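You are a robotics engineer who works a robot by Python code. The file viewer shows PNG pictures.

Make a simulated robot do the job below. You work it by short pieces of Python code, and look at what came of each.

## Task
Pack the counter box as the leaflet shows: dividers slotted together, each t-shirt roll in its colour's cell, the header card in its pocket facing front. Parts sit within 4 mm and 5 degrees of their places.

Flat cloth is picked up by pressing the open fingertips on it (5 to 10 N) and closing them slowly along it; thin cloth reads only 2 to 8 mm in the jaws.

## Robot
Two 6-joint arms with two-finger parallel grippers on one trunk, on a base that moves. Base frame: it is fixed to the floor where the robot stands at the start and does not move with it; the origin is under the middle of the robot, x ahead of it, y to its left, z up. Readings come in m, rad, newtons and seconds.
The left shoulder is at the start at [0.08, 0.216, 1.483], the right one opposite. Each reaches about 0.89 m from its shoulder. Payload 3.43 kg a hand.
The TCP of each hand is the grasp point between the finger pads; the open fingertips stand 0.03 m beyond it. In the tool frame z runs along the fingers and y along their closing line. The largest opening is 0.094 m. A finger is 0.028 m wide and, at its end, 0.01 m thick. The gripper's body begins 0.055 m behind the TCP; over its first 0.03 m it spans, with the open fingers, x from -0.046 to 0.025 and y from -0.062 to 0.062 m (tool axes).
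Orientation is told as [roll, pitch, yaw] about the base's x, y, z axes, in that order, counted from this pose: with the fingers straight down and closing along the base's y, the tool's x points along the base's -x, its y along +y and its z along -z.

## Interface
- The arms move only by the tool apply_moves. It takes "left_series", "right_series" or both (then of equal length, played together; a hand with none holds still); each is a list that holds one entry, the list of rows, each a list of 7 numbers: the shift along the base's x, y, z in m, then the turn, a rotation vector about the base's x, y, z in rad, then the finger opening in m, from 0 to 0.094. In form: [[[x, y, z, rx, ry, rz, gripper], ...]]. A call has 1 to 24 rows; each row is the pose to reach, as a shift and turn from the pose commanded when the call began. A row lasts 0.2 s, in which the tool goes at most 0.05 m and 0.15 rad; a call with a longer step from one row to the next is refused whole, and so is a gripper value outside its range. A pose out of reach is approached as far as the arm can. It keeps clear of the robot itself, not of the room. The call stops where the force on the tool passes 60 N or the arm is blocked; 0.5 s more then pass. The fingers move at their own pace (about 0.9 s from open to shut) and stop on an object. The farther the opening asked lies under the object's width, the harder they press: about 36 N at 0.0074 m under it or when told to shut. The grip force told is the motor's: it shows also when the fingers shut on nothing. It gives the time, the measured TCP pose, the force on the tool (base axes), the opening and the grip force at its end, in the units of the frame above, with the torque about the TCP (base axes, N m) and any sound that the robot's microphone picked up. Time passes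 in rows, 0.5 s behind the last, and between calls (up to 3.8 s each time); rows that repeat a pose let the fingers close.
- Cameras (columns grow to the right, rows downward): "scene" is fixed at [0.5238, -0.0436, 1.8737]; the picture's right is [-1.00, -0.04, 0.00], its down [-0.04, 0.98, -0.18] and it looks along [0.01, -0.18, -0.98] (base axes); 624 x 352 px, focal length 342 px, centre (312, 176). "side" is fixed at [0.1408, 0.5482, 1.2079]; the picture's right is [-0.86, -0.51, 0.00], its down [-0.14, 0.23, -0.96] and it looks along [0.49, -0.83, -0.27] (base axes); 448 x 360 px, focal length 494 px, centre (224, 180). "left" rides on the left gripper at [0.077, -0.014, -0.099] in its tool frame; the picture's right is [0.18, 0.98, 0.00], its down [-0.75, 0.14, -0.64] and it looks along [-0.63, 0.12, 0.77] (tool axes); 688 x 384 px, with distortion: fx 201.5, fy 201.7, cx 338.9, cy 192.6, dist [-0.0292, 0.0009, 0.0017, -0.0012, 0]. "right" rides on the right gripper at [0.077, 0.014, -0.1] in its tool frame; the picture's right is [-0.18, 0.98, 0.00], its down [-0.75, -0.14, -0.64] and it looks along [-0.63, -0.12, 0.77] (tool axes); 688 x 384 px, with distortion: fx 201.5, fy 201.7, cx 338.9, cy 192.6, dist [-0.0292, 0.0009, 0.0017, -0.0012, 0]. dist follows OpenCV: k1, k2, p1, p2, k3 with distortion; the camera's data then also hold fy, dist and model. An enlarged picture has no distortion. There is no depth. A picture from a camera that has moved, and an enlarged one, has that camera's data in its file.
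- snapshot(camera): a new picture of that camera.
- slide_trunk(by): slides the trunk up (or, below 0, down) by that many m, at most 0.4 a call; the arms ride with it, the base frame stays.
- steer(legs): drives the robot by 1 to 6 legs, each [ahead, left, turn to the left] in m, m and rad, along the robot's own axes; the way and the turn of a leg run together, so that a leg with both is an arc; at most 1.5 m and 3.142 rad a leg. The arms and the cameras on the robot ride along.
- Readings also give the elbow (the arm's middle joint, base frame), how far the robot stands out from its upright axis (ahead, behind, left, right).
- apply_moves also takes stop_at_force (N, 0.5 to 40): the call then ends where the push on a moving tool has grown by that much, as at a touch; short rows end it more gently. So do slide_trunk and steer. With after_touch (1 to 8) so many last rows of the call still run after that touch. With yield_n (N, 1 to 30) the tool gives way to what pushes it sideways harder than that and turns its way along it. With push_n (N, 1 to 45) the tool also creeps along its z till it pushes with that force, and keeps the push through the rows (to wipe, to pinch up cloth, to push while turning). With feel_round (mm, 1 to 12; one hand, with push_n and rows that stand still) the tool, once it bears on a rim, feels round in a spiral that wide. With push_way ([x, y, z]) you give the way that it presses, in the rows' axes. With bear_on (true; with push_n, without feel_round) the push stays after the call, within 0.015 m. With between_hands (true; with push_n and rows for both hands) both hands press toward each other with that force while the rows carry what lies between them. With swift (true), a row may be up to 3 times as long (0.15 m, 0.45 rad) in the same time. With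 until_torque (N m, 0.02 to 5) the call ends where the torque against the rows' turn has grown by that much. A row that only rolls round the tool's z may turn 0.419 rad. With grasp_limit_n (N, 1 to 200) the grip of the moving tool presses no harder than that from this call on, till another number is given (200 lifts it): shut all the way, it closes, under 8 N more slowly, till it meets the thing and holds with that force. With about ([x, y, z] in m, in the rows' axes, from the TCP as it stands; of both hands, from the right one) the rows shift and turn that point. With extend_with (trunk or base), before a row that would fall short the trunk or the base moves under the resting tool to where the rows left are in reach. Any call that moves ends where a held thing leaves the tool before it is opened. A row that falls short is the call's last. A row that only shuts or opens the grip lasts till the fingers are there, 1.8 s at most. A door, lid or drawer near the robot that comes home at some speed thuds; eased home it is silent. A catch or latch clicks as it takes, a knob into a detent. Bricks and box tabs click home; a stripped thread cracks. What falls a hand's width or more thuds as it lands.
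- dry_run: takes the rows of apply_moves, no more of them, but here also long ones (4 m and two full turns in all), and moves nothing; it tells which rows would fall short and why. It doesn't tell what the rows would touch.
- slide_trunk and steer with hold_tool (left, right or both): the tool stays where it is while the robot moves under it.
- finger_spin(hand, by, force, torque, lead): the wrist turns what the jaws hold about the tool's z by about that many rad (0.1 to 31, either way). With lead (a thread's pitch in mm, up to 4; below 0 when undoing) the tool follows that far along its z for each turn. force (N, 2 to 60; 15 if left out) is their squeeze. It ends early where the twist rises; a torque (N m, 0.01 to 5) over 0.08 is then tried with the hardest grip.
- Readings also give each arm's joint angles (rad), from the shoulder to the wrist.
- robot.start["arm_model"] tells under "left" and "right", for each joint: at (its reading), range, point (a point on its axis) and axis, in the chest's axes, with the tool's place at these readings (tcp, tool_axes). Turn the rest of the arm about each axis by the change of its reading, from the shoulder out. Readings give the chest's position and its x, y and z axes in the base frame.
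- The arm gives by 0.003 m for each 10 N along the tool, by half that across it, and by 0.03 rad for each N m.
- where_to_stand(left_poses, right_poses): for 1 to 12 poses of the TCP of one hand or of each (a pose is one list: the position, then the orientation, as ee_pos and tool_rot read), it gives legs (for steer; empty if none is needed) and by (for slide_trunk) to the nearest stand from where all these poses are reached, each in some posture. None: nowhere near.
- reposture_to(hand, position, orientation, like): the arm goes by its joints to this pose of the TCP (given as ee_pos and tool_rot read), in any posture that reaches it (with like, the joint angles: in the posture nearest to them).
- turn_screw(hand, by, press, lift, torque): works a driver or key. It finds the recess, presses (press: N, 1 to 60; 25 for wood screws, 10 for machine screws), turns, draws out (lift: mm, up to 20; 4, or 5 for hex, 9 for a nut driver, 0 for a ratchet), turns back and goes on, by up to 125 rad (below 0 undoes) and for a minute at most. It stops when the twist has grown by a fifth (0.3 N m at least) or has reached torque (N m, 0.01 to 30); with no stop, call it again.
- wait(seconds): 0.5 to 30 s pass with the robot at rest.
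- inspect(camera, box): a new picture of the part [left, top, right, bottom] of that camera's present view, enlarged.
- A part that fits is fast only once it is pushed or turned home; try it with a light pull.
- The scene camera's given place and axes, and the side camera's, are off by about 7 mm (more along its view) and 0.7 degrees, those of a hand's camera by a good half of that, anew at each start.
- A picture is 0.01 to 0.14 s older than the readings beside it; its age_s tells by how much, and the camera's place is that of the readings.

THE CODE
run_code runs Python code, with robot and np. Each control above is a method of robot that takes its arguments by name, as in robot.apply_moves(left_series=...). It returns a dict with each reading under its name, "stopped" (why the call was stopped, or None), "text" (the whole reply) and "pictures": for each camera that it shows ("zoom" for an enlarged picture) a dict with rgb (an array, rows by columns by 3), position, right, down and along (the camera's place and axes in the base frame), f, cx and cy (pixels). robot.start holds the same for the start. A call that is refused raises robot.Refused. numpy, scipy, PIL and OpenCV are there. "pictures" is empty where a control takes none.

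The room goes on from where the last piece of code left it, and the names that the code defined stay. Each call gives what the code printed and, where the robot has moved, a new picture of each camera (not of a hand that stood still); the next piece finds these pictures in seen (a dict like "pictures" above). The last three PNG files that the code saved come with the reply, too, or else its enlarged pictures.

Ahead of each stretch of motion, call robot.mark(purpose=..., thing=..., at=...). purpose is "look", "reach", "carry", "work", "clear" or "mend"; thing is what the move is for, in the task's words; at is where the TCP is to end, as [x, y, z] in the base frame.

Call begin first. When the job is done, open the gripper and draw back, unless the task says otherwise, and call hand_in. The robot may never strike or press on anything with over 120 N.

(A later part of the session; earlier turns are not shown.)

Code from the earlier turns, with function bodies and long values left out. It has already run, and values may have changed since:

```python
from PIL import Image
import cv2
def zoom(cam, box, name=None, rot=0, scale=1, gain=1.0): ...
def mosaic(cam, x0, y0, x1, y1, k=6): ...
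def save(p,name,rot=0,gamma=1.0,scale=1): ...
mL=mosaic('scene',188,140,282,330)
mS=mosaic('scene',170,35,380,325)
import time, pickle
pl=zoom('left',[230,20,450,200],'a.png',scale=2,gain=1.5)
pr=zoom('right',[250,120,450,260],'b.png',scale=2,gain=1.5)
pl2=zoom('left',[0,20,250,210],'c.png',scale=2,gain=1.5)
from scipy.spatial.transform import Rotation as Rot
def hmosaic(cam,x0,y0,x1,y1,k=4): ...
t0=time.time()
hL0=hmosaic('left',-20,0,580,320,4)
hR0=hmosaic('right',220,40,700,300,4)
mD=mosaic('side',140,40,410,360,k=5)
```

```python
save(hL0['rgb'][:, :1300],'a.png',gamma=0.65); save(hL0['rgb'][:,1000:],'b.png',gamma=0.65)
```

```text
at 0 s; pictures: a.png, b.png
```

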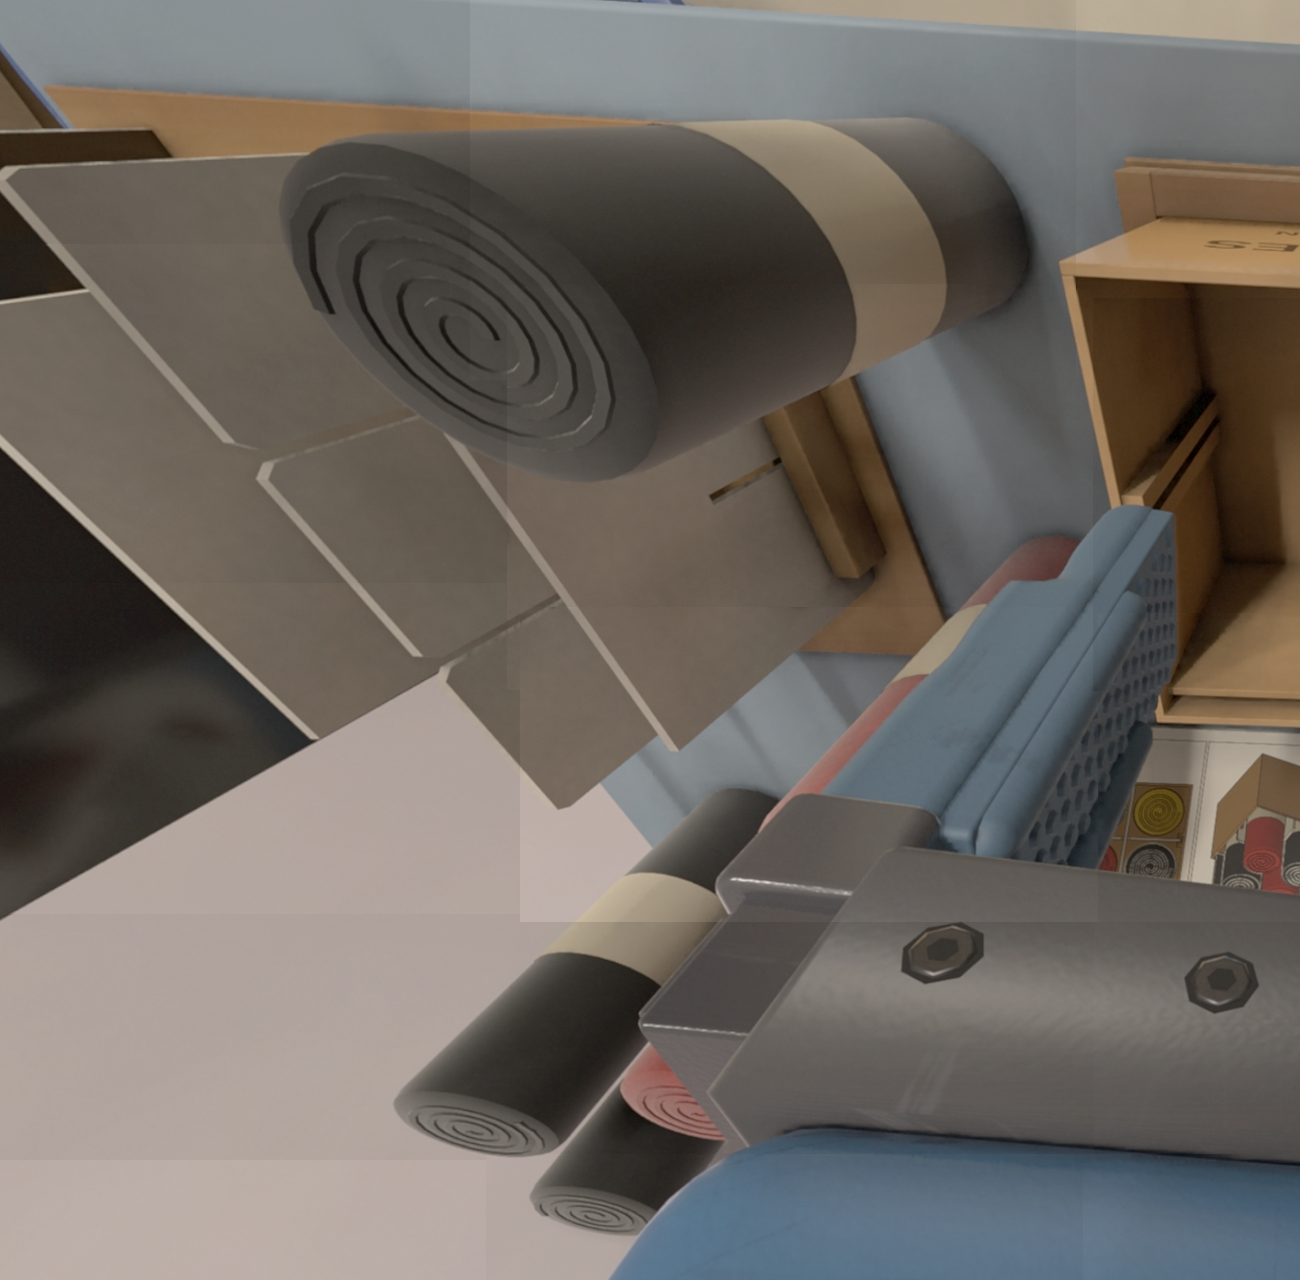

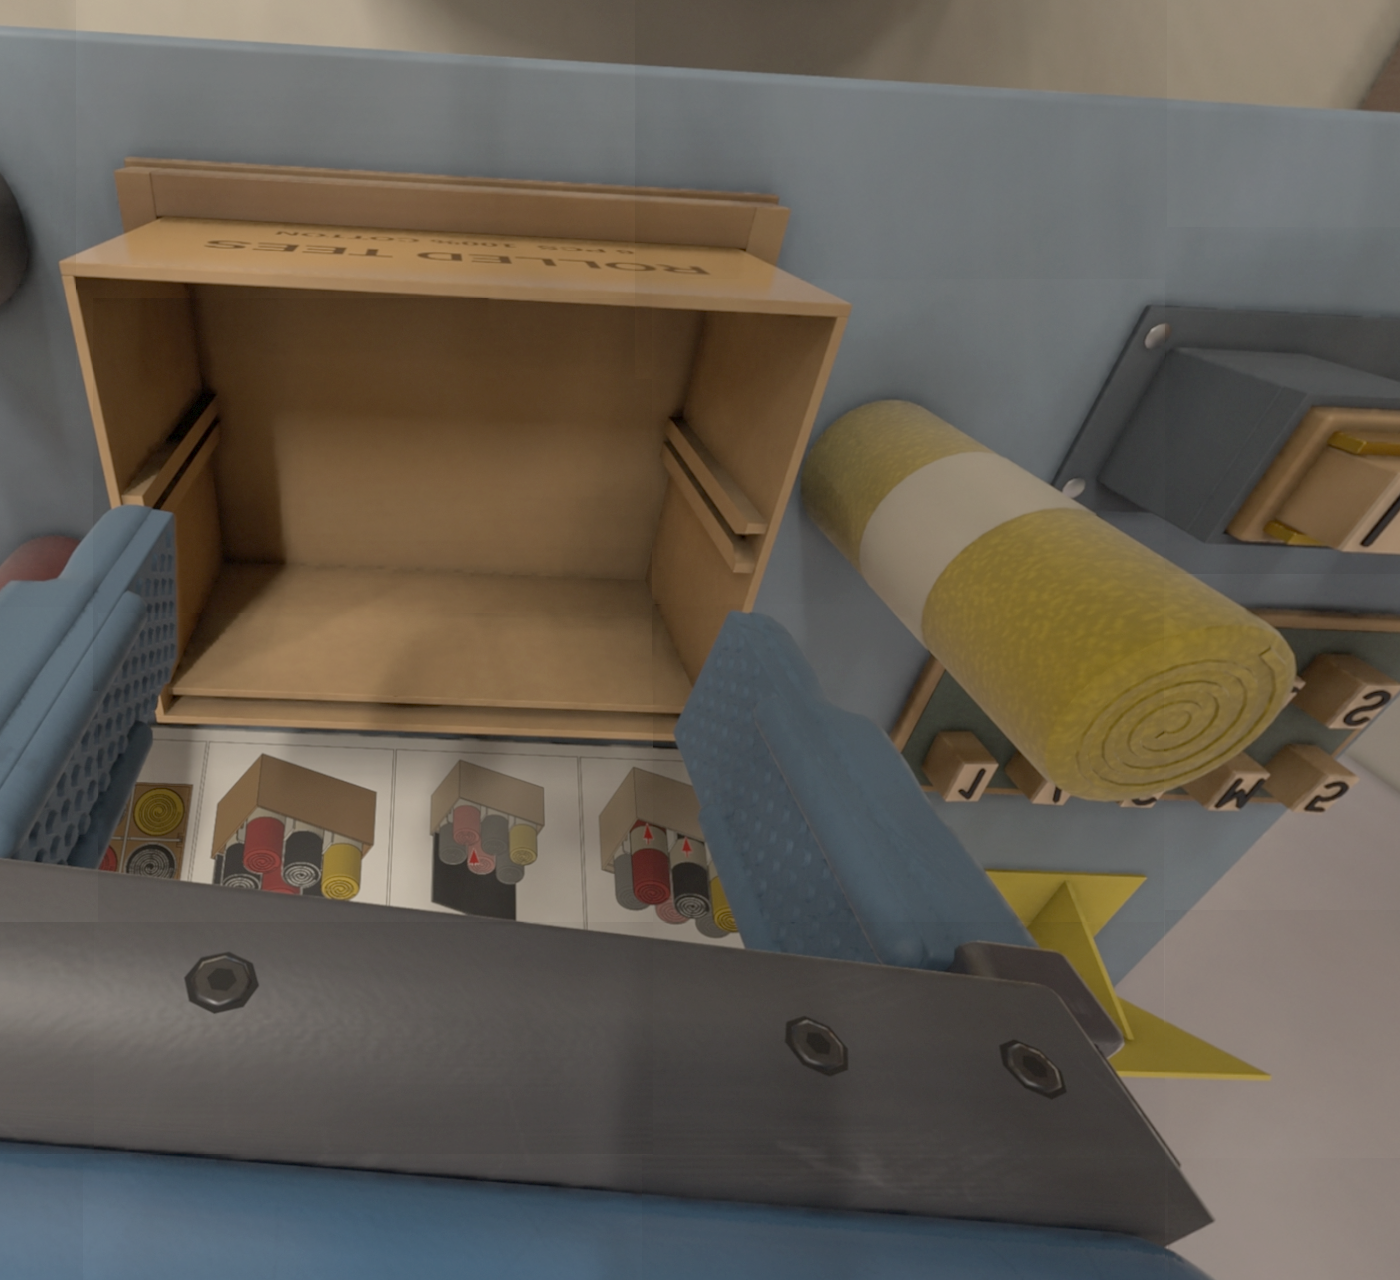

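```python
from PIL import ImageDraw
V={'S0':dict(mS,cam='scene'),'D0':dict(mD,cam='side'),'L0':dict(hL0,cam='left'),'R0':dict(hR0,cam='right')}
def sheet(items,name,r=20,z=6,cols=6,gamma=0.65):
    n=len(items); rows=(n+cols-1)//cols; s=2*r*z
    out=Image.new('RGB',(cols*(s+4),rows*(s+4)))
    for i,(v,lab,(u,w)) in enumerate(items):
        a=V[v]['rgb']
        M=np.array([[z,0,s/2-u*z+0.5*z-0.5],[0,z,s/2-w*z+0.5*z-0.5]],float)
        t=cv2.warpAffine(a,M,(s,s),flags=cv2.INTER_CUBIC).astype(float)
        lo,hi=np.percentile(t,0.5),np.percentile(t,99.8)
        t=(np.clip((t-lo)/(hi-lo+1e-6),0,1)**0.8*255).astype(np.uint8)
        im=Image.fromarray(t); d=ImageDraw.Draw(im)
        for k in range(-r,r+1,5):
            for kk in range(-r,r+1,5):
                d.point((s/2+k*z,s/2+kk*z),fill=(0,255,255))
        d.line([(s/2-8,s/2),(s/2+8,s/2)],fill=(255,0,0)); d.line([(s/2,s/2-8),(s/2,s/2+8)],fill=(255,0,0))
        d.rectangle([0,0,s,12],fill=(0,0,0)); d.text((2,0),f'{v} {lab} {u:.1f},{w:.1f}',fill=(255,255,0))
        out.paste(im,((i%cols)*(s+4),(i//cols)*(s+4)))
    out.save(name)
obs=[('S0','bBR',(758,954)),('S0','bFR',(1061,925)),('S0','bBL',(800,1394)),('S0','bFL',(1112,1361)),
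('D0','bFR',(821,880)),('D0','bFL',(630,1114)),('D0','bBR',(441,827)),
('L0','bFR',(1061,262)),('L0','bFL',(1851,304)),('L0','bBR',(1158,723)),('R0','bFR',(1466,497)),
('D0','nFR',(851,1127)),('L0','nFR',(1117,169)),('R0','nFR',(1166,318)),('D0','nFL',(664,1437)),('L0','nFL',(1790,209)),
('S0','rFR',(991,305)),('D0','rFR',(1038,873)),('L0','rFR',(46,87)),('D0','rFL',(937,1050)),('R0','rFL',(753,392)),
('S0','cF',(1013,80)),('S0','cB',(577,120)),('S0','rBR',(617,340)),
('S0','d2B',(684,375)),('D0','d2B',(657,615)),('L0','d2B',(317,741)),('S0','d2F',(945,351)),('R0','d2F',(421,818)),
('S0','d1B',(706,610)),('D0','d1B',(570,678)),('L0','d1B',(677,750)),('S0','d1F',(972,586)),('R0','d1F',(803,738))]
sheet(obs[:18],'a.png'); sheet(obs[18:],'b.png')
```

```text
at 0 s; pictures: a.png, b.png
```

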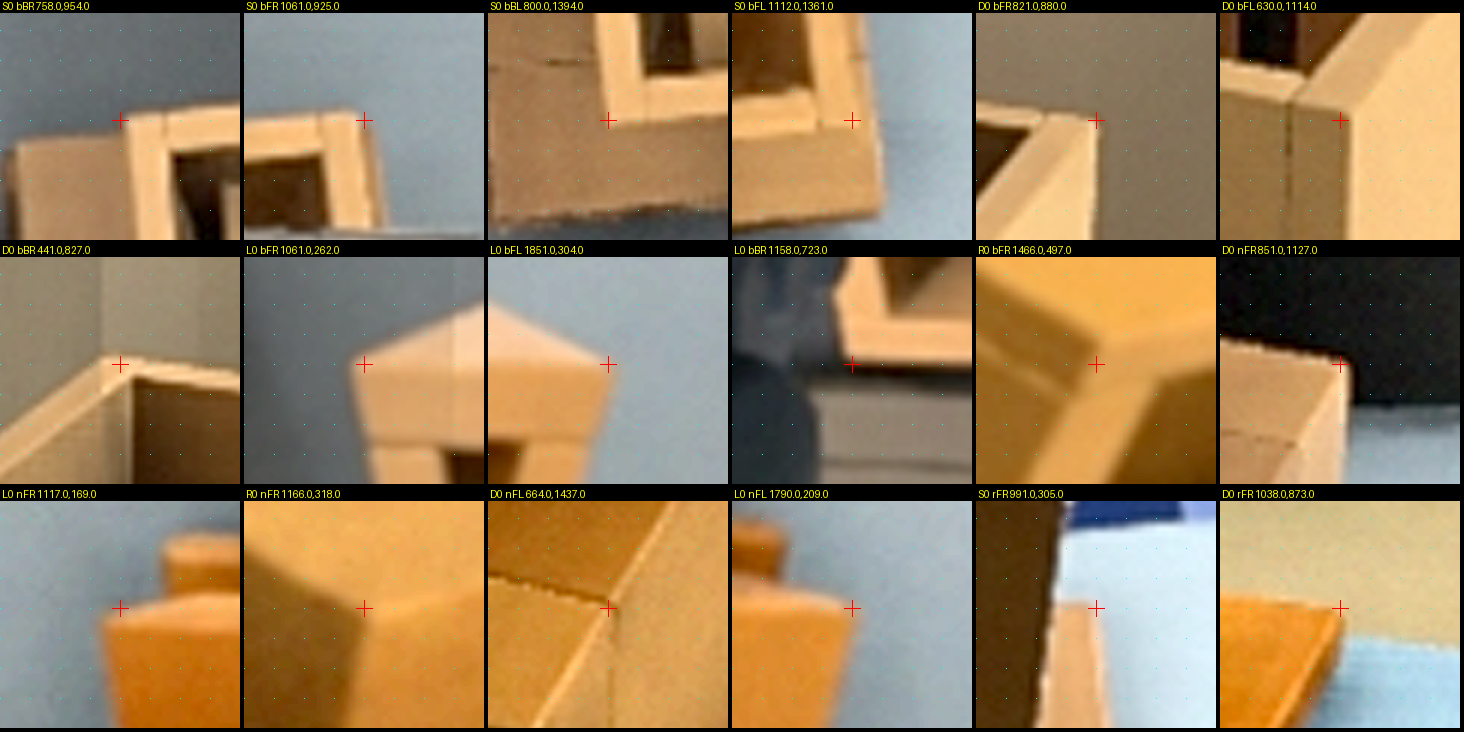

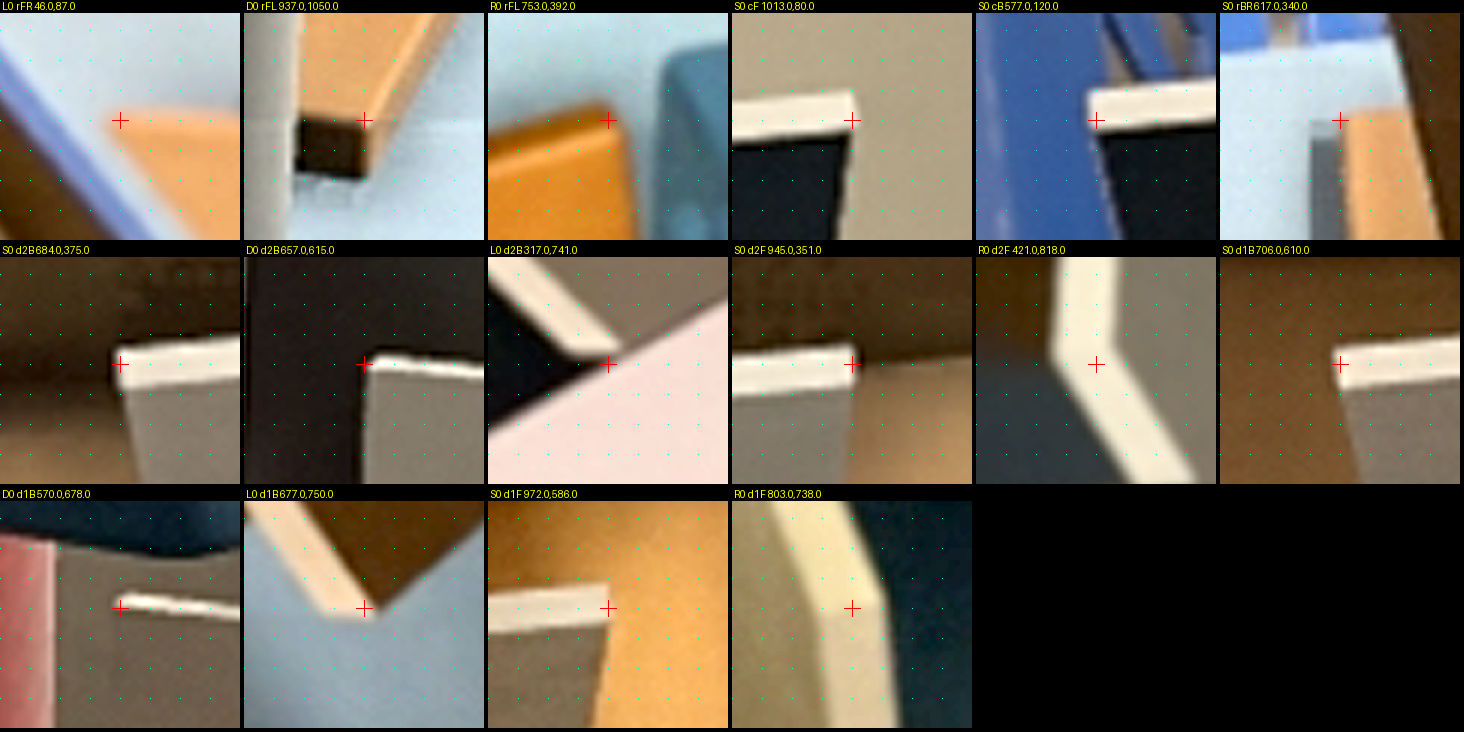

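```python
R0m=np.diag([-1.,1,-1])
def Rtool(rpy): return Rot.from_euler('xyz',rpy).as_matrix()@R0m
def Rz(a): c,s=np.cos(a),np.sin(a); return np.array([[c,-s,0],[s,c,0],[0,0,1.]])
def rod(w): return cv2.Rodrigues(np.asarray(w,float))[0]
ST={0:robot.start}
for k in V: V[k]['st']=0
P={}; PR={}
def par(n,v,s=None):
    P[n]=float(v); PR[n]=(float(v),s if s else 1.0)
for c,(sp,sa,sr) in {'scene':(.005,.009,.009),'side':(.005,.009,.009),'left':(.003,.005,.005),'right':(.003,.005,.005)}.items():
    for i,s in enumerate([sp,sp,sa,sr,sr,sr]): par(f'{c}{i}',0,s)
    par(c+'f',0,0.001)
def camof(v,p):
    d=V[v]; c=d['cam']
    R=np.array([d['right'],d['down'],d['along']]).T
    U,_,W=np.linalg.svd(R); R=U@W
    t=np.array(d['position'])+R@np.array([p[c+'0'],p[c+'1'],p[c+'2']])
    R=R@rod([p[c+'3'],p[c+'4'],p[c+'5']])
    k=f"{c}{d['st']}_e"
    if k+'0' in p:
        e=np.array([p[k+str(i)] for i in range(6)]); tp=np.array(ST[d['st']][c+'_ee_pos']); E=rod(e[3:])
        t=tp+e[:3]+E@(t-tp); R=E@R
    return t,R,d['f']*(1+p[c+'f']),d['cx'],d['cy']
def prj(C,X):
    t,R,f,cx,cy=C; q=(np.asarray(X)-t)@R
    return np.stack([cx+f*q[...,0]/q[...,2],cy+f*q[...,1]/q[...,2]],-1)
def ray(v,uv,p=None):
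    t,R,f,cx,cy=camof(v,p or P); d=R@np.array([(uv[0]-cx)/f,(uv[1]-cy)/f,1]); return t,d/np.linalg.norm(d)
def onz(v,uv,z):
    t,d=ray(v,uv); return t+d*(z-t[2])/d[2]
def onplane(v,uv,p0,n):
    t,d=ray(v,uv); return t+d*((p0-t)@n)/(d@n)
def tri(lst):
    A=np.zeros((3,3));b=np.zeros(3)
    for v,uv in lst:
        t,d=ray(v,uv); M=np.eye(3)-np.outer(d,d); A+=M;b+=M@t
    X=np.linalg.solve(A,b)
    return X,[float(np.round(1e3*np.linalg.norm(np.cross(X-ray(v,uv)[0],ray(v,uv)[1])),1)) for v,uv in lst]
pts={'bBR':[('S0',(759,953)),('D0',(438.3,825.5)),('L0',(1156.7,722.3))],
'bFR':[('S0',(1060,923.5)),('D0',(821.2,880)),('L0',(1059,262)),('R0',(1466.5,494.5))],
'bFL':[('S0',(1113.7,1362)),('D0',(631.7,1113.3)),('L0',(1852.3,304.7))],
'nFR':[('D0',(852.5,1126.7)),('L0',(1114.3,171.8)),('R0',(1166.3,318.7))],
'nFL':[('D0',(665.3,1436.7)),('L0',(1790.7,210))],
'rFR':[('S0',(990.7,304)),('D0',(1038.7,873)),('L0',(43.5,87.7))],
'rFL':[('D0',(937.3,1050.7)),('R0',(754.5,392.7))],
'd2B':[('S0',(684,379.3)),('D0',(657.3,615.7)),('L0',(319.5,738.5))],
'd2F':[('S0',(945.3,354.5)),('R0',(424.2,816))],
'd1B':[('S0',(705.7,614.2)),('D0',(569,677.8)),('L0',(679.5,751.3))],
'd1F':[('S0',(972.3,588.3)),('R0',(808.3,736.7))],
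'k1':[('S0',(1039,714)),('D0',(872,627)),('L0',(470,327)),('R0',(1298,801))],
'k2':[('S0',(312,330)),('D0',(346,465)),('L0',(477,1132))],
'k3':[('S0',(122,346)),('D0',(191,452)),('L0',(597,1215))],
'r2':[('S0',(368,538)),('D0',(290,507)),('L0',(694,1111))],
'r1':[('S0',(709,768)),('D0',(484,593))],
'y1':[('S0',(967,1603)),('D0',(217,932)),('L0',(2173,724))],
}
for k,l in pts.items():
    X,e=tri(l); print(k,X.round(4),e)
```

```text
bBR [ 0.5663 -0.1704  0.9267] [7.4, 5.0, 3.8]
bFR [ 0.4264 -0.1884  0.9273] [7.0, 2.8, 3.8, 1.3]
bFL [0.3993 0.0079 0.9275] [5.4, 2.1, 4.2]
nFR [ 0.4131 -0.2035  0.8347] [1.5, 0.9, 1.3]
nFL [0.3824 0.0138 0.8417] [0.5, 0.5]
rFR [ 0.4607 -0.5519  0.8123] [9.4, 5.9, 3.9]
rFL [ 0.4259 -0.3304  0.8133] [1.1, 1.1]
d2B [ 0.6145 -0.4472  0.9403] [9.8, 6.4, 4.0]
d2F [ 0.4972 -0.4666  0.9329] [2.5, 2.5]
d1B [ 0.5982 -0.3294  0.9402] [8.7, 6.0, 3.6]
d1F [ 0.4796 -0.3446  0.9344] [0.7, 0.7]
k1 [ 0.4432 -0.2694  0.9955] [8.3, 3.0, 4.7, 2.4]
k2 [ 0.7801 -0.4396  0.9965] [9.5, 8.3, 2.1]
k3 [ 0.8649 -0.4292  0.9969] [10.9, 8.9, 2.9]
r2 [ 0.7465 -0.3428  0.9955] [9.6, 7.2, 3.0]
r1 [ 0.59   -0.2411  0.997 ] [6.1, 6.1]
y1 [0.4649 0.1025 0.9955] [5.8, 3.4, 4.6]
at 0 s; pictures: none, as the robot has not moved
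```

```python
hR0b=hmosaic('right',150,120,330,330,4); V['R0b']=dict(hR0b,cam='right',st=0)
o2=[('L0','s1',(942,952)),('L0','s2',(1221,982)),('L0','s3',(1817,1046)),('L0','s4',(2033,1068)),('R0','s2',(127,976)),('R0','s3',(748,917)),('R0','s4',(1042,891)),
('R0b','s1',(180,680)),
('D0','s4',(656,327)),('D0','s3',(684,321)),('D0','s2',(748,305)),('D0','s1',(772,300)),('D0','f',(510,386)),('D0','f',(559,391))]
sheet(o2,'a.png',r=25,z=5,cols=5)
zz=zoom('side',[232,85,302,180],'b.png',scale=3,gain=1.6)
save(hR0b,'c.png',gamma=.65)
```

```text
at 0 s; pictures: a.png, b.png, c.png
```

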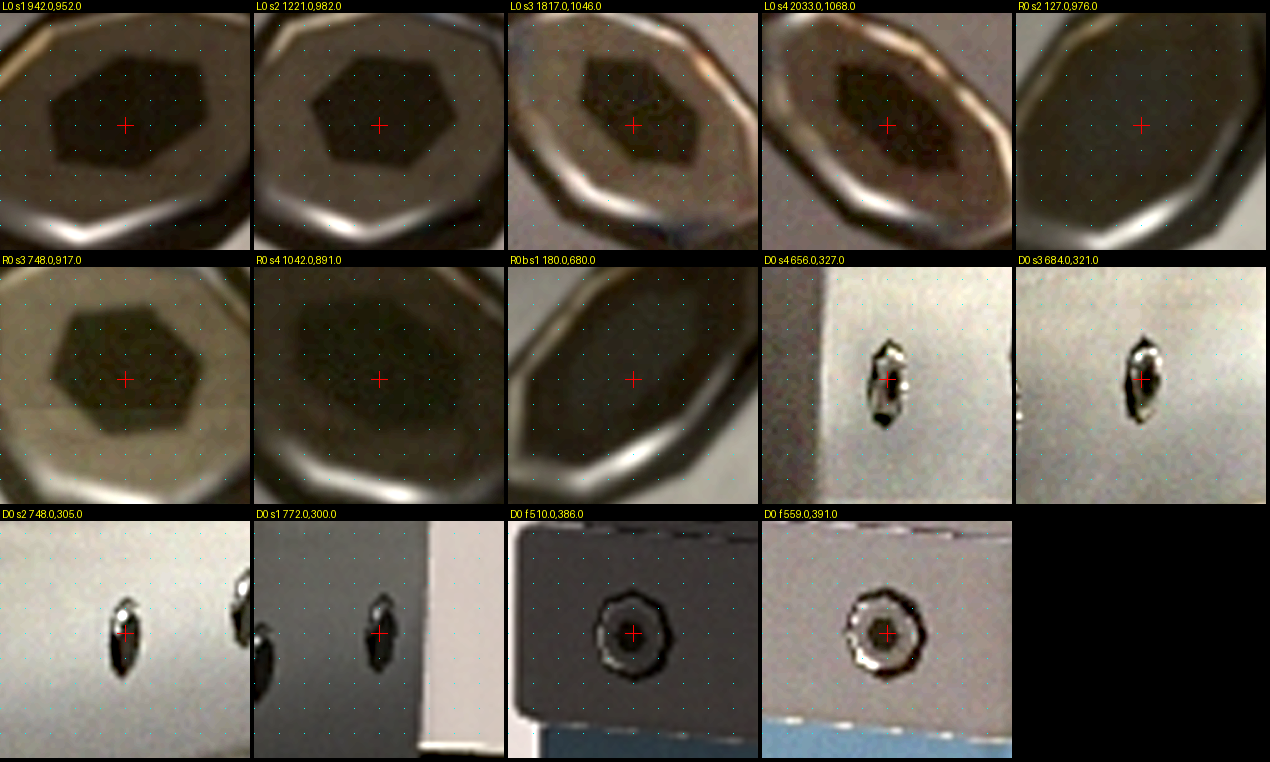

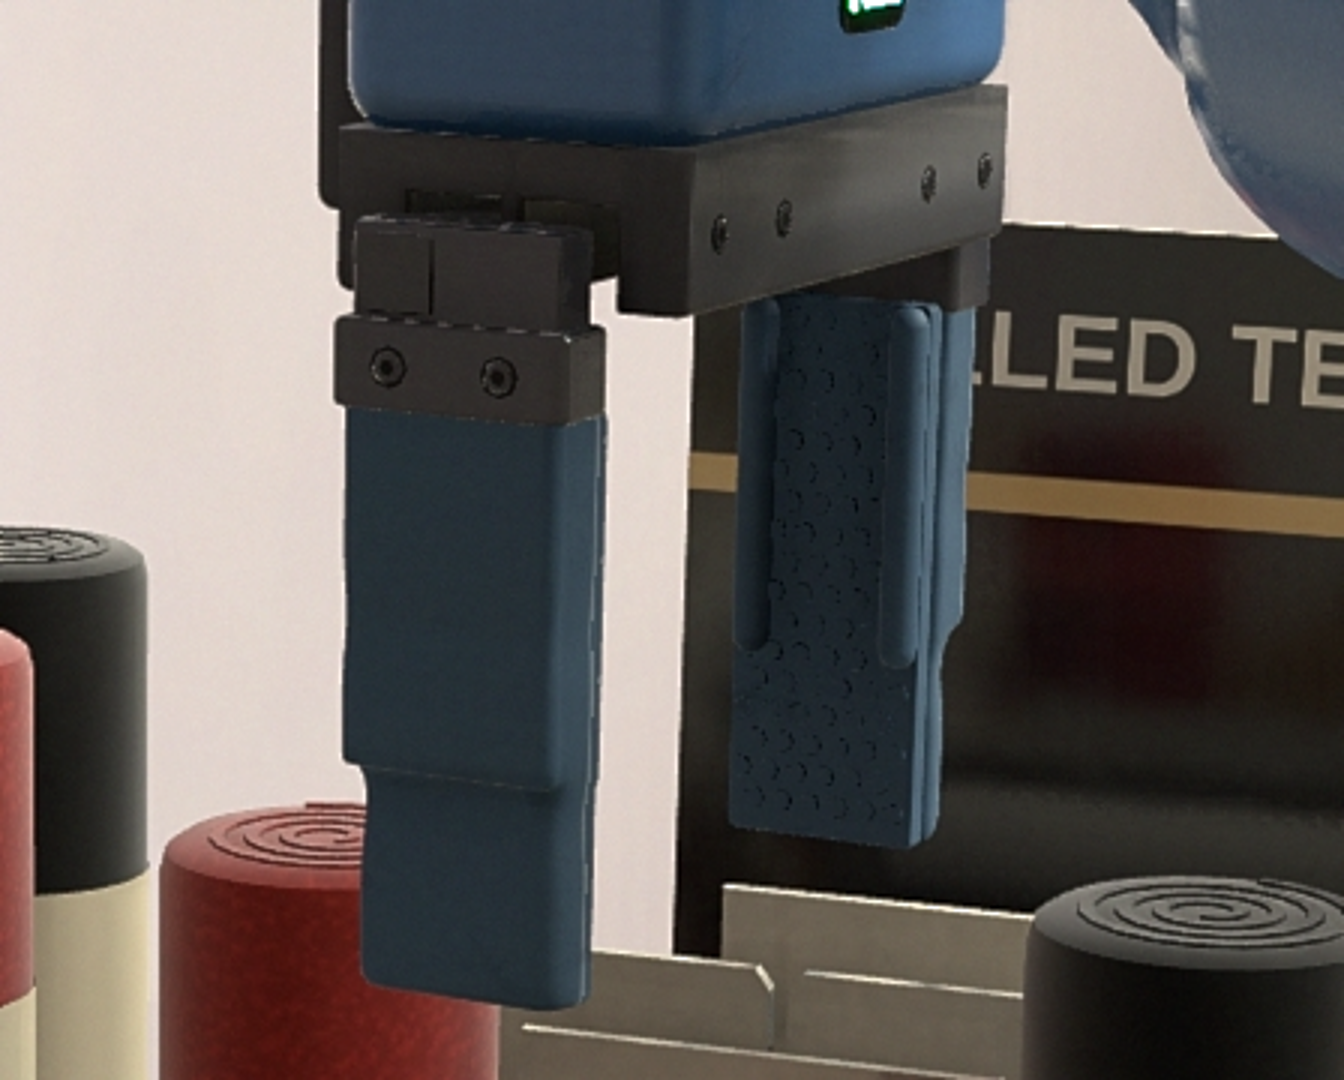

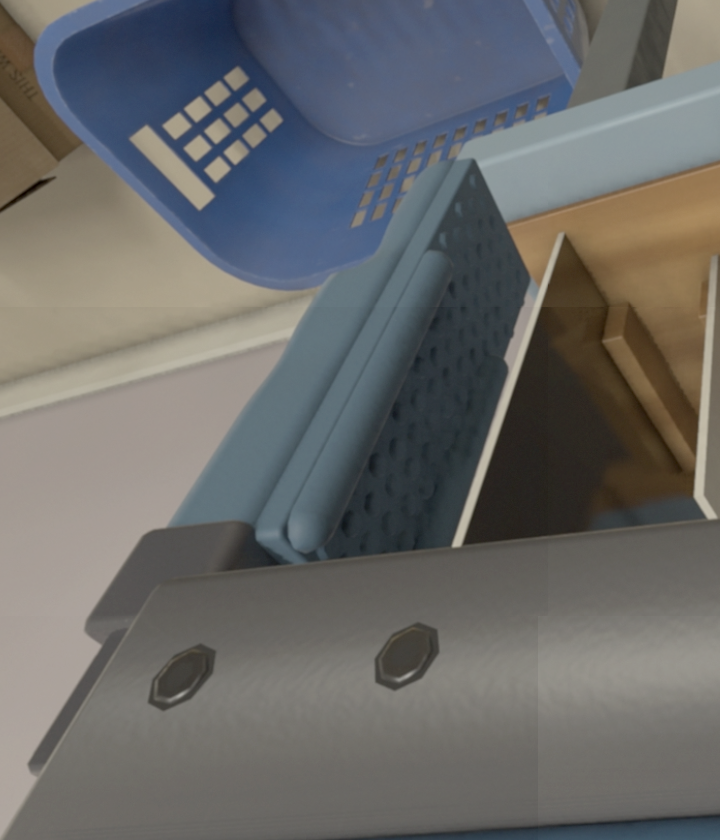

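```python
V['D0z']=dict({k:v for k,v in zz.items() if k!='im'},cam='side',st=0)
def T(h,st,p,loc):
    s=ST[st]; k=f'{h}{st}_e'
    X=Rtool(s[h+'_tool_rot'])@np.asarray(loc,float); tp=np.array(s[h+'_ee_pos'])
    if k+'0' in p:
        e=np.array([p[k+str(i)] for i in range(6)]); return tp+e[:3]+rod(e[3:])@X
    return tp+X
def addst(i,s,hands=('left','right')):
    ST[i]=s
    for h in hands:
        for j in range(6): par(f'{h}{i}_e{j}',0,0.0003 if j<3 else 0.0007)
addst(0,robot.start)
for n,v in dict(bx=.483,by=-.081,byaw=.13,bW=.0705,bL=.099,bz=.927,nW=.0845,nL=.113,nz=.838,tz=.808,
    rx=.54,ry=-.43,ryaw=.15,rW=.1,rL=.11,rz=.812,dz=.938,dW=.06,d1u=0,d1v=.09,d2u=0,d2v=-.03,rollz=.996,
    sx=.025,sy1=.04,sy2=.022,sz=-.066,fsx=.0075,fsy=.063,fsz=-.048).items(): par(n,v)
def B(p,u,v,z): return Rz(p['byaw'])@np.array([u,v,0])+np.array([p['bx'],p['by'],z])
def K(p,u,v,z): return Rz(p['ryaw'])@np.array([u,v,0])+np.array([p['rx'],p['ry'],z])
OB=[]  # (view,label,fn,uv,sigma) fn returns a point or a pair of points (line)
def ob(v,lab,fn,uv,s=0.8): OB.append((v,lab,fn,np.array(uv,float),s))
F={'bBR':lambda p:B(p,p['bW'],-p['bL'],p['bz']),'bFR':lambda p:B(p,-p['bW'],-p['bL'],p['bz']),'bFL':lambda p:B(p,-p['bW'],p['bL'],p['bz']),'bBL':lambda p:B(p,p['bW'],p['bL'],p['bz']),
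'nFR':lambda p:B(p,-p['nW'],-p['nL'],p['nz']),'nFL':lambda p:B(p,-p['nW'],p['nL'],p['nz']),'nBR':lambda p:B(p,p['nW'],-p['nL'],p['nz']),'nBL':lambda p:B(p,p['nW'],p['nL'],p['nz']),
'rFR':lambda p:K(p,-p['rW'],-p['rL'],p['rz']),'rFL':lambda p:K(p,-p['rW'],p['rL'],p['rz']),'rBR':lambda p:K(p,p['rW'],-p['rL'],p['rz']),
'd1B':lambda p:K(p,p['d1u']+p['dW'],p['d1v'],p['dz']),'d1F':lambda p:K(p,p['d1u']-p['dW'],p['d1v'],p['dz']),
'd2B':lambda p:K(p,p['d2u']+p['dW'],p['d2v'],p['dz']),'d2F':lambda p:K(p,p['d2u']-p['dW'],p['d2v'],p['dz'])}
for k in ['k1','k2','k3','r1','r2','y1']:
    X,_=tri(pts[k]); par(k+'x',X[0]); par(k+'y',X[1])
    F[k]=(lambda k:lambda p:np.array([p[k+'x'],p[k+'y'],p['rollz']]))(k)
for k,l in pts.items():
    for v,uv in l: ob(v,k,F[k],uv,(4 if v[0] in 'LR' else 2) if len(k)==2 else 0.8)
ob('S0','bBL',F['bBL'],(799.3,1395.2)); ob('S0','nBR',F['nBR'],(740.8,957.8),1.5); ob('S0','nBL',F['nBL'],(781,1410.3),1.5); ob('S0','nFL',F['nFL'],(1117,1376.5),1.5); ob('S0','rBR',F['rBR'],(617.5,338.7))
ob('D0','vFL',lambda p:(F['bFL'](p),F['bFL'](p)-[0,0,.09]),(622.5,1422),1.5)
ob('R0','vFR',lambda p:(F['bFR'](p),F['bFR'](p)-[0,0,.09]),(1203,343),1.5)
def scr(h,st,i):
    return lambda p:T(h,st,p,[p['sx'],[-p['sy1'],-p['sy2'],p['sy2'],p['sy1']][i],p['sz']])
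for i,uv in enumerate([(942.8,949.7),(1221.9,979.3),(1818.3,1042.8),(2035,1066.3)]): ob('L0',f's{i}',scr('left',0,i),uv,1.5)
for i,(v,uv) in enumerate([('R0b',(180.5,675)),('R0',(126,972.5)),('R0',(748.3,915.2)),('R0',(1042,888))]): ob(v,f's{i}',scr('right',0,i),uv,2)
for i,uv in enumerate([(773,300.4),(748.7,305.8),(685,321.2),(656.7,328)]): ob('D0',f's{i}',scr('left',0,i),uv,1)
ob('D0','fs',lambda p:T('left',0,p,[-p['fsx'],p['fsy'],p['fsz']]),(509.6,386.7)); ob('D0','fs',lambda p:T('left',0,p,[p['fsx'],p['fsy'],p['fsz']]),(558.3,391.2))
par('sx',.0255,.0007); par('fsy',.063,.002)
# fingertip edges
ob('D0z','tip',lambda p:(T('left',0,p,[-.014,-.0473,.03]),T('left',0,p,[.014,-.0473,.03])),(820/3,837/3),1.2)
ob('D0z','fside',lambda p:(T('left',0,p,[-.0137,-.0473,.03]),T('left',0,p,[-.0137,-.0473,0])),(729.5/3,780/3),1.2)
ob('D0z','tip2',lambda p:(T('left',0,p,[-.014,.0565,.03]),T('left',0,p,[.014,.0565,.03])),(470/3,997/3),1.5)
ob('D0','rtip',lambda p:(T('right',0,p,[-.014,.0565,.03]),T('right',0,p,[.014,.0565,.03])),(1190,657),1.5)
ob('D0','rside',lambda p:(T('right',0,p,[-.0135,.056,.03]),T('right',0,p,[-.0135,.056,0])),(1152.5,640),2)
ob('D0','rside2',lambda p:(T('right',0,p,[.0135,.0475,.03]),T('right',0,p,[.0135,.0475,0])),(1232.5,640),2)
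def resid(p,obs):
    C={}; out=[]
    for v,lab,fn,uv,s in obs:
        if v not in C: C[v]=camof(v,p)
        X=fn(p)
        if isinstance(X,tuple):
            a,b=prj(C[v],X[0]),prj(C[v],X[1]); d=(b-a)/np.linalg.norm(b-a)
            out.append(np.atleast_1d((uv-a)@np.array([-d[1],d[0]]))/s)
        else: out.append(np.ravel(uv-prj(C[v],X))/s)
    return out
SD={}
def fit(keys=None,obs=None,show=2.0):
    obs=obs or OB; keys=keys or list(P)
    m=np.array([PR[k][0] for k in keys]); s=np.array([PR[k][1] for k in keys])
    def f(x):
        p=dict(P); p.update(zip(keys,x))
        r=np.concatenate(resid(p,obs)); r=np.sign(r)*np.sqrt(2*4*(np.sqrt(1+r*r/4)-1))
        return np.concatenate([r,(x-m)/s])
    x=np.array([P[k] for k in keys])
    for it in range(8):
        r=f(x); J=np.array([(f(x+1e-6*e)-r)/1e-6 for e in np.eye(len(x))]).T
        dx=-np.linalg.lstsq(J,r,rcond=None)[0]; a=1
        while a>.01 and (f(x+a*dx)**2).sum()>(r**2).sum(): a/=2
        x=x+a*dx
        if np.abs(a*dx).max()<2e-5: break
    P.update(zip(keys,map(float,x))); SD.update(zip(keys,np.sqrt(np.diag(np.linalg.inv(J.T@J)))))
    rs=resid(P,obs); print('it',it,'rms',np.sqrt(np.mean(np.concatenate(rs)**2)).round(2))
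    for o,r in zip(obs,rs):
        if np.abs(r).max()>show: print('  ',o[0],o[1],(r*o[4]).round(1)[:6])
def rep(keys): print('; '.join(f'{k}={P[k]*1e3:.1f}±{SD.get(k,0)*1e3:.1f}' for k in keys))
fit(); rep([k for k in P if '_e' not in k])
```

```text
it 7 rms 2.42
   R0 bFR [0.7 1.8]
   R0 nFR [-2.1 -0.5]
   D0 nFL [ 11.7 -17.7]
   S0 rBR [-7.   0.3]
scene0=4.4±2.2; scene1=8.8±2.2; scene2=1.7±2.2; scene3=12.6±2.2; scene4=1.1±2.3; scene5=7.1±1.7; scenef=0.0±1.0; side0=1.0±1.4; side1=3.8±0.7; side2=-13.7±2.4; side3=-3.3±0.8; side4=-7.8±1.7; side5=-5.3±1.4; sidef=0.0±1.0; left0=-1.1±0.1; left1=2.9±0.4; left2=5.3±0.5; left3=6.2±1.5; left4=1.3±1.5; left5=0.6±1.2; leftf=-0.2±1.0; right0=-1.2±0.2; right1=-1.2±0.5; right2=7.9±0.5; right3=-0.6±2.1; right4=1.3±2.3; right5=0.2±1.4; rightf=0.1±1.0; bx=484.1±0.5; by=-81.6±0.4; byaw=138.4±1.7; bW=70.8±0.2; bL=100.3±0.3; bz=920.9±0.5; nW=83.6±0.3; nL=112.5±0.3; nz=826.6±0.7; tz=808.0±1000.0; rx=547.4±1.1; ry=-431.0±0.7; ryaw=138.6±2.1; rW=102.6±0.8; rL=114.8±0.4; rz=804.4±0.8; dz=935.0±0.5; dW=63.7±0.2; d1u=2.0±0.8; d1v=91.8±0.5; d2u=2.0±0.8; d2v=-28.2±0.4; rollz=990.3±0.5; sx=24.8±0.4; sy1=39.0±0.3; sy2=21.4±0.1; sz=-64.1±0.5; fsx=7.5±0.2; fsy=63.1±0.8; fsz=-48.6±0.5; k1x=444.3±0.6; k1y=-271.7±0.6; k2x=783.6±1.3; k2y=-442.4±1.2; k3x=869.8±1.5; k3y=-431.8±1.3; r1x=590.5±0.9; r1y=-242.7±1.0; r2x=749.2±1.2; r2y=-343.6±1.1; y1x=467.0±0.8; y1y=103.0±0.9
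at 0 s; pictures: none, as the robot has not moved
```

```python
OB[:]=[o for o in OB if (o[0],o[1]) not in [('D0','nFL'),('S0','rBR')]]
ob('D0','nFL',F['nFL'],(653.5,1455),2)
fit(); rep([k for k in P if '_e' not in k])
def overlay(v,segs,name,box=None,z=1,gamma=.65):
    a=V[v]['rgb']; C=camof(v,P)
    if box is None: box=[0,0,a.shape[1],a.shape[0]]
    box=[int(b) for b in box]
    t=(255*(a[box[1]:box[3],box[0]:box[2]]/255.)**gamma).astype(np.uint8)
    t=np.ascontiguousarray(cv2.resize(t,None,fx=z,fy=z,interpolation=cv2.INTER_CUBIC))
    for s in segs:
        col=(0,255,0)
        if isinstance(s,tuple): s,col=s
        s=np.array(s)
        if (((s-C[0])@C[1])[:,2]<0.01).any(): continue
        q=((prj(C,s)-box[:2])*z-0.5)
        cv2.polylines(t,[np.round(q*16).astype(np.int32)],False,col,1,cv2.LINE_AA,4)
    if name: Image.fromarray(t).save(name)
    return t
def fingers(h,st,g=None):
    g=g if g is not None else ST[st][h+'_finger_gap']; out=[]
    for s in (-1,1):
        for y in (g/2,g/2+.01):
            out.append(([T(h,st,P,q) for q in [(.014,s*y,-.045 if y==g/2 else 0.005),(.014,s*y,.03),(-.014,s*y,.03),(-.014,s*y,-.045 if y==g/2 else .005)]],(255,0,0) if y==g/2 else (255,255,0)))
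    return out
def boxrim(): return [[F[k](P) for k in ['bBR','bFR','bFL','bBL','bBR']]]
overlay('L0',fingers('left',0)+boxrim(),'a.png',[900,450,1950,1000],1.4)
overlay('R0',fingers('right',0)+boxrim(),'b.png',[0,330,1050,900],1.4)
overlay('D0',fingers('left',0)+fingers('right',0)+boxrim(),'c.png',[450,300,1330,700],1.7)
```

```text
it 7 rms 0.51
scene0=4.0±2.3; scene1=7.5±2.2; scene2=1.5±2.2; scene3=11.3±2.2; scene4=1.5±2.4; scene5=7.3±1.7; scenef=0.0±1.0; side0=1.3±1.4; side1=3.5±0.7; side2=-12.7±2.3; side3=-3.6±0.8; side4=-7.9±1.7; side5=-5.5±1.4; sidef=-0.3±1.0; left0=-1.1±0.1; left1=2.7±0.4; left2=5.2±0.5; left3=5.5±1.5; left4=1.2±1.5; left5=0.8±1.2; leftf=-0.1±0.9; right0=-1.2±0.2; right1=-1.4±0.5; right2=7.9±0.5; right3=-1.3±2.1; right4=1.3±2.3; right5=-0.3±1.4; rightf=0.3±1.0; bx=484.1±0.5; by=-81.6±0.4; byaw=138.0±1.7; bW=70.8±0.2; bL=100.3±0.3; bz=920.9±0.5; nW=83.4±0.3; nL=112.8±0.3; nz=825.9±0.7; tz=808.0±1000.0; rx=1150.9±335.5; ry=-347.0±46.7; ryaw=138.2±2.1; rW=711.9±338.7; rL=114.6±0.4; rz=804.4±0.8; dz=935.0±0.5; dW=63.7±0.2; d1u=-607.3±338.7; d1v=91.8±0.5; d2u=-607.3±338.7; d2v=-28.2±0.4; rollz=990.3±0.5; sx=24.8±0.4; sy1=39.1±0.3; sy2=21.4±0.1; sz=-64.1±0.5; fsx=7.5±0.2; fsy=62.9±0.8; fsz=-48.5±0.5; k1x=444.3±0.6; k1y=-271.7±0.6; k2x=783.6±1.3; k2y=-442.4±1.2; k3x=869.7±1.5; k3y=-431.8±1.3; r1x=590.5±0.9; r1y=-242.8±1.0; r2x=749.1±1.2; r2y=-343.7±1.1; y1x=466.9±0.8; y1y=102.9±0.9
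at 0 s; pictures: a.png, b.png, c.png
```

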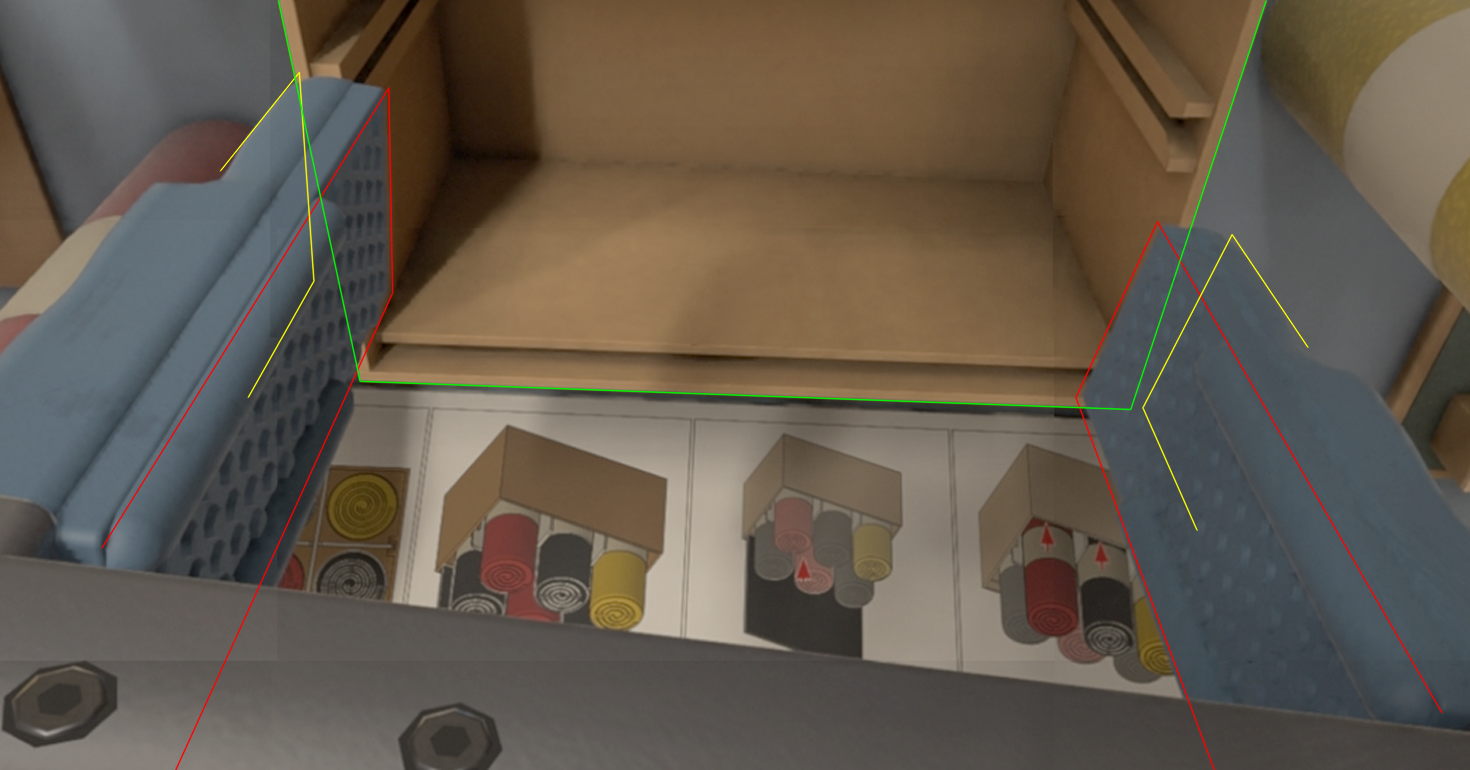

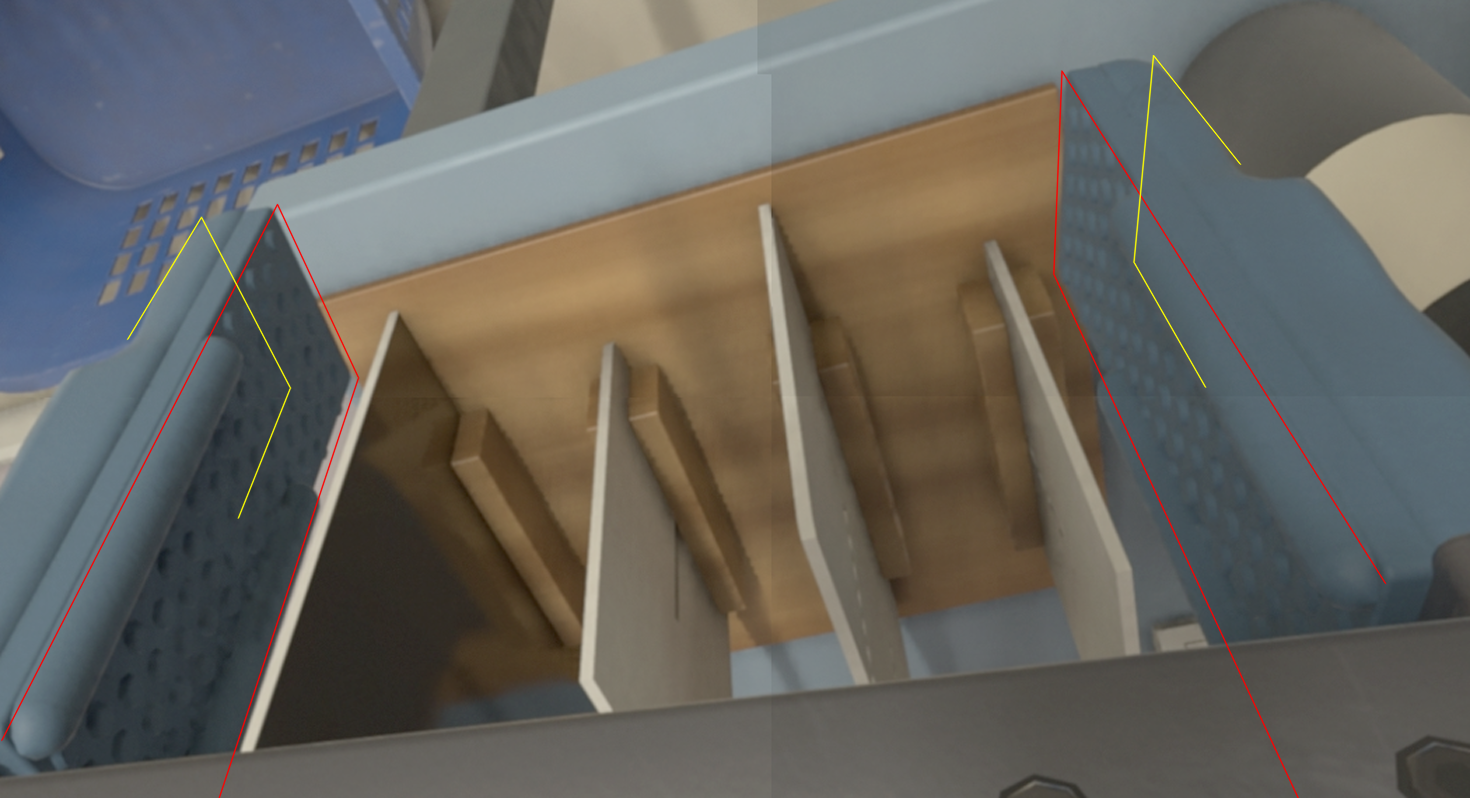

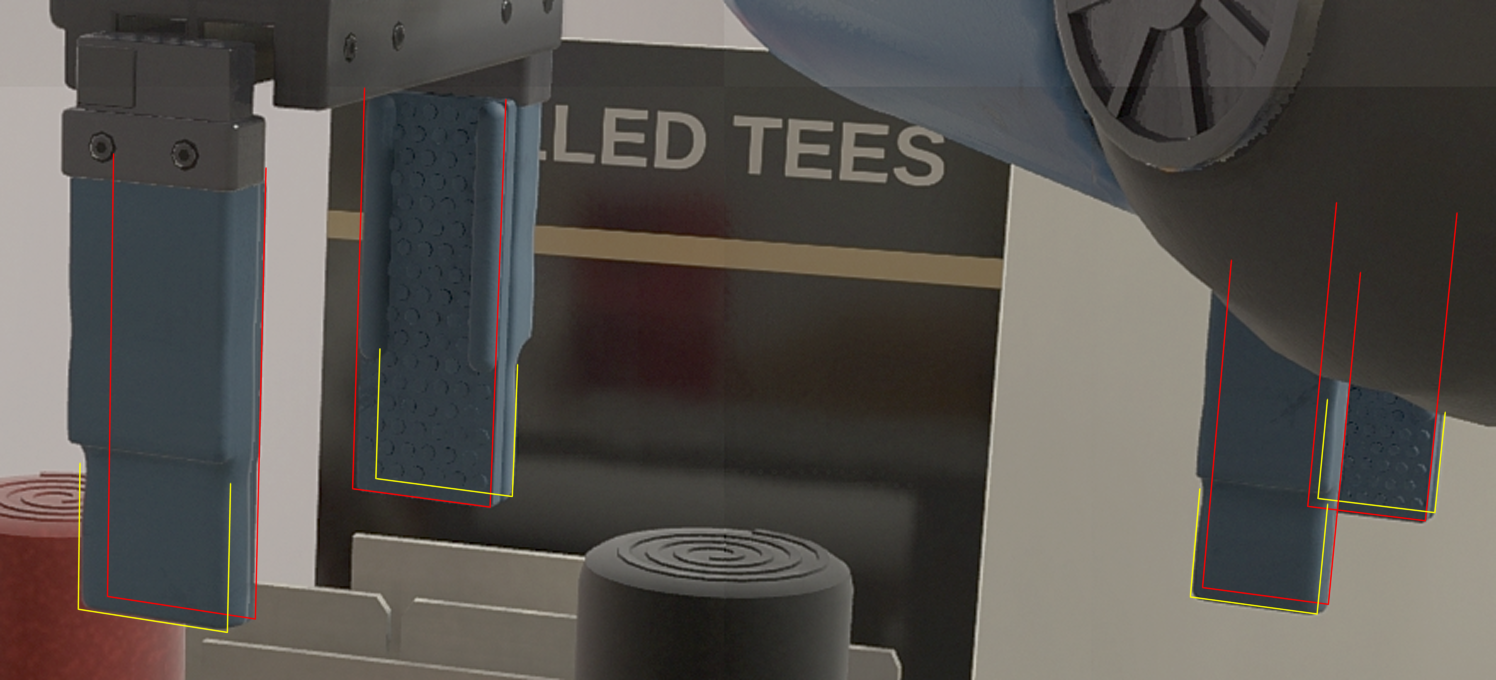

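```python
P.update(rx=.549,ry=-.4307,rW=.1046,d2u=0); par('d1u',0,1e-5)
fit(); rep(['rx','ry','rW','d2u','d1v','d2v'])
def crop(v,box,z,name,gamma=.65,step=20):
    t=overlay(v,[],None,box,z,gamma); im=Image.fromarray(t); d=ImageDraw.Draw(im)
    box=[int(b) for b in box]
    for x in range((box[0]//step+1)*step,box[2],step):
        d.text(((x-box[0])*z-8,0),str(x),fill=(0,255,255))
        for y in range((box[1]//step+1)*step,box[3],step):
            X,Y=(x-box[0])*z,(y-box[1])*z
            d.line([(X-2,Y),(X+2,Y)],fill=(0,255,255)); d.line([(X,Y-2),(X,Y+2)],fill=(0,255,255))
    for y in range((box[1]//step+1)*step,box[3],step): d.text((0,(y-box[1])*z-5),str(y),fill=(0,255,255))
    if name: im.save(name)
    return np.array(im)
a=crop('S0',[735,915,975,1015],6,None); b=crop('S0',[770,1315,1010,1415],6,None)
Image.fromarray(np.vstack([a,b])).save('a.png')
crop('S0',[615,330,1035,710],3.5,'b.png')
crop('D0',[410,800,710,1120],4,'c.png')
```

```text
it 2 rms 0.51
rx=549.4±0.7; ry=-430.7±0.7; rW=104.6±0.4; d2u=0.0±0.3; d1v=91.8±0.5; d2v=-28.2±0.4
at 0 s; pictures: a.png, b.png, c.png
```

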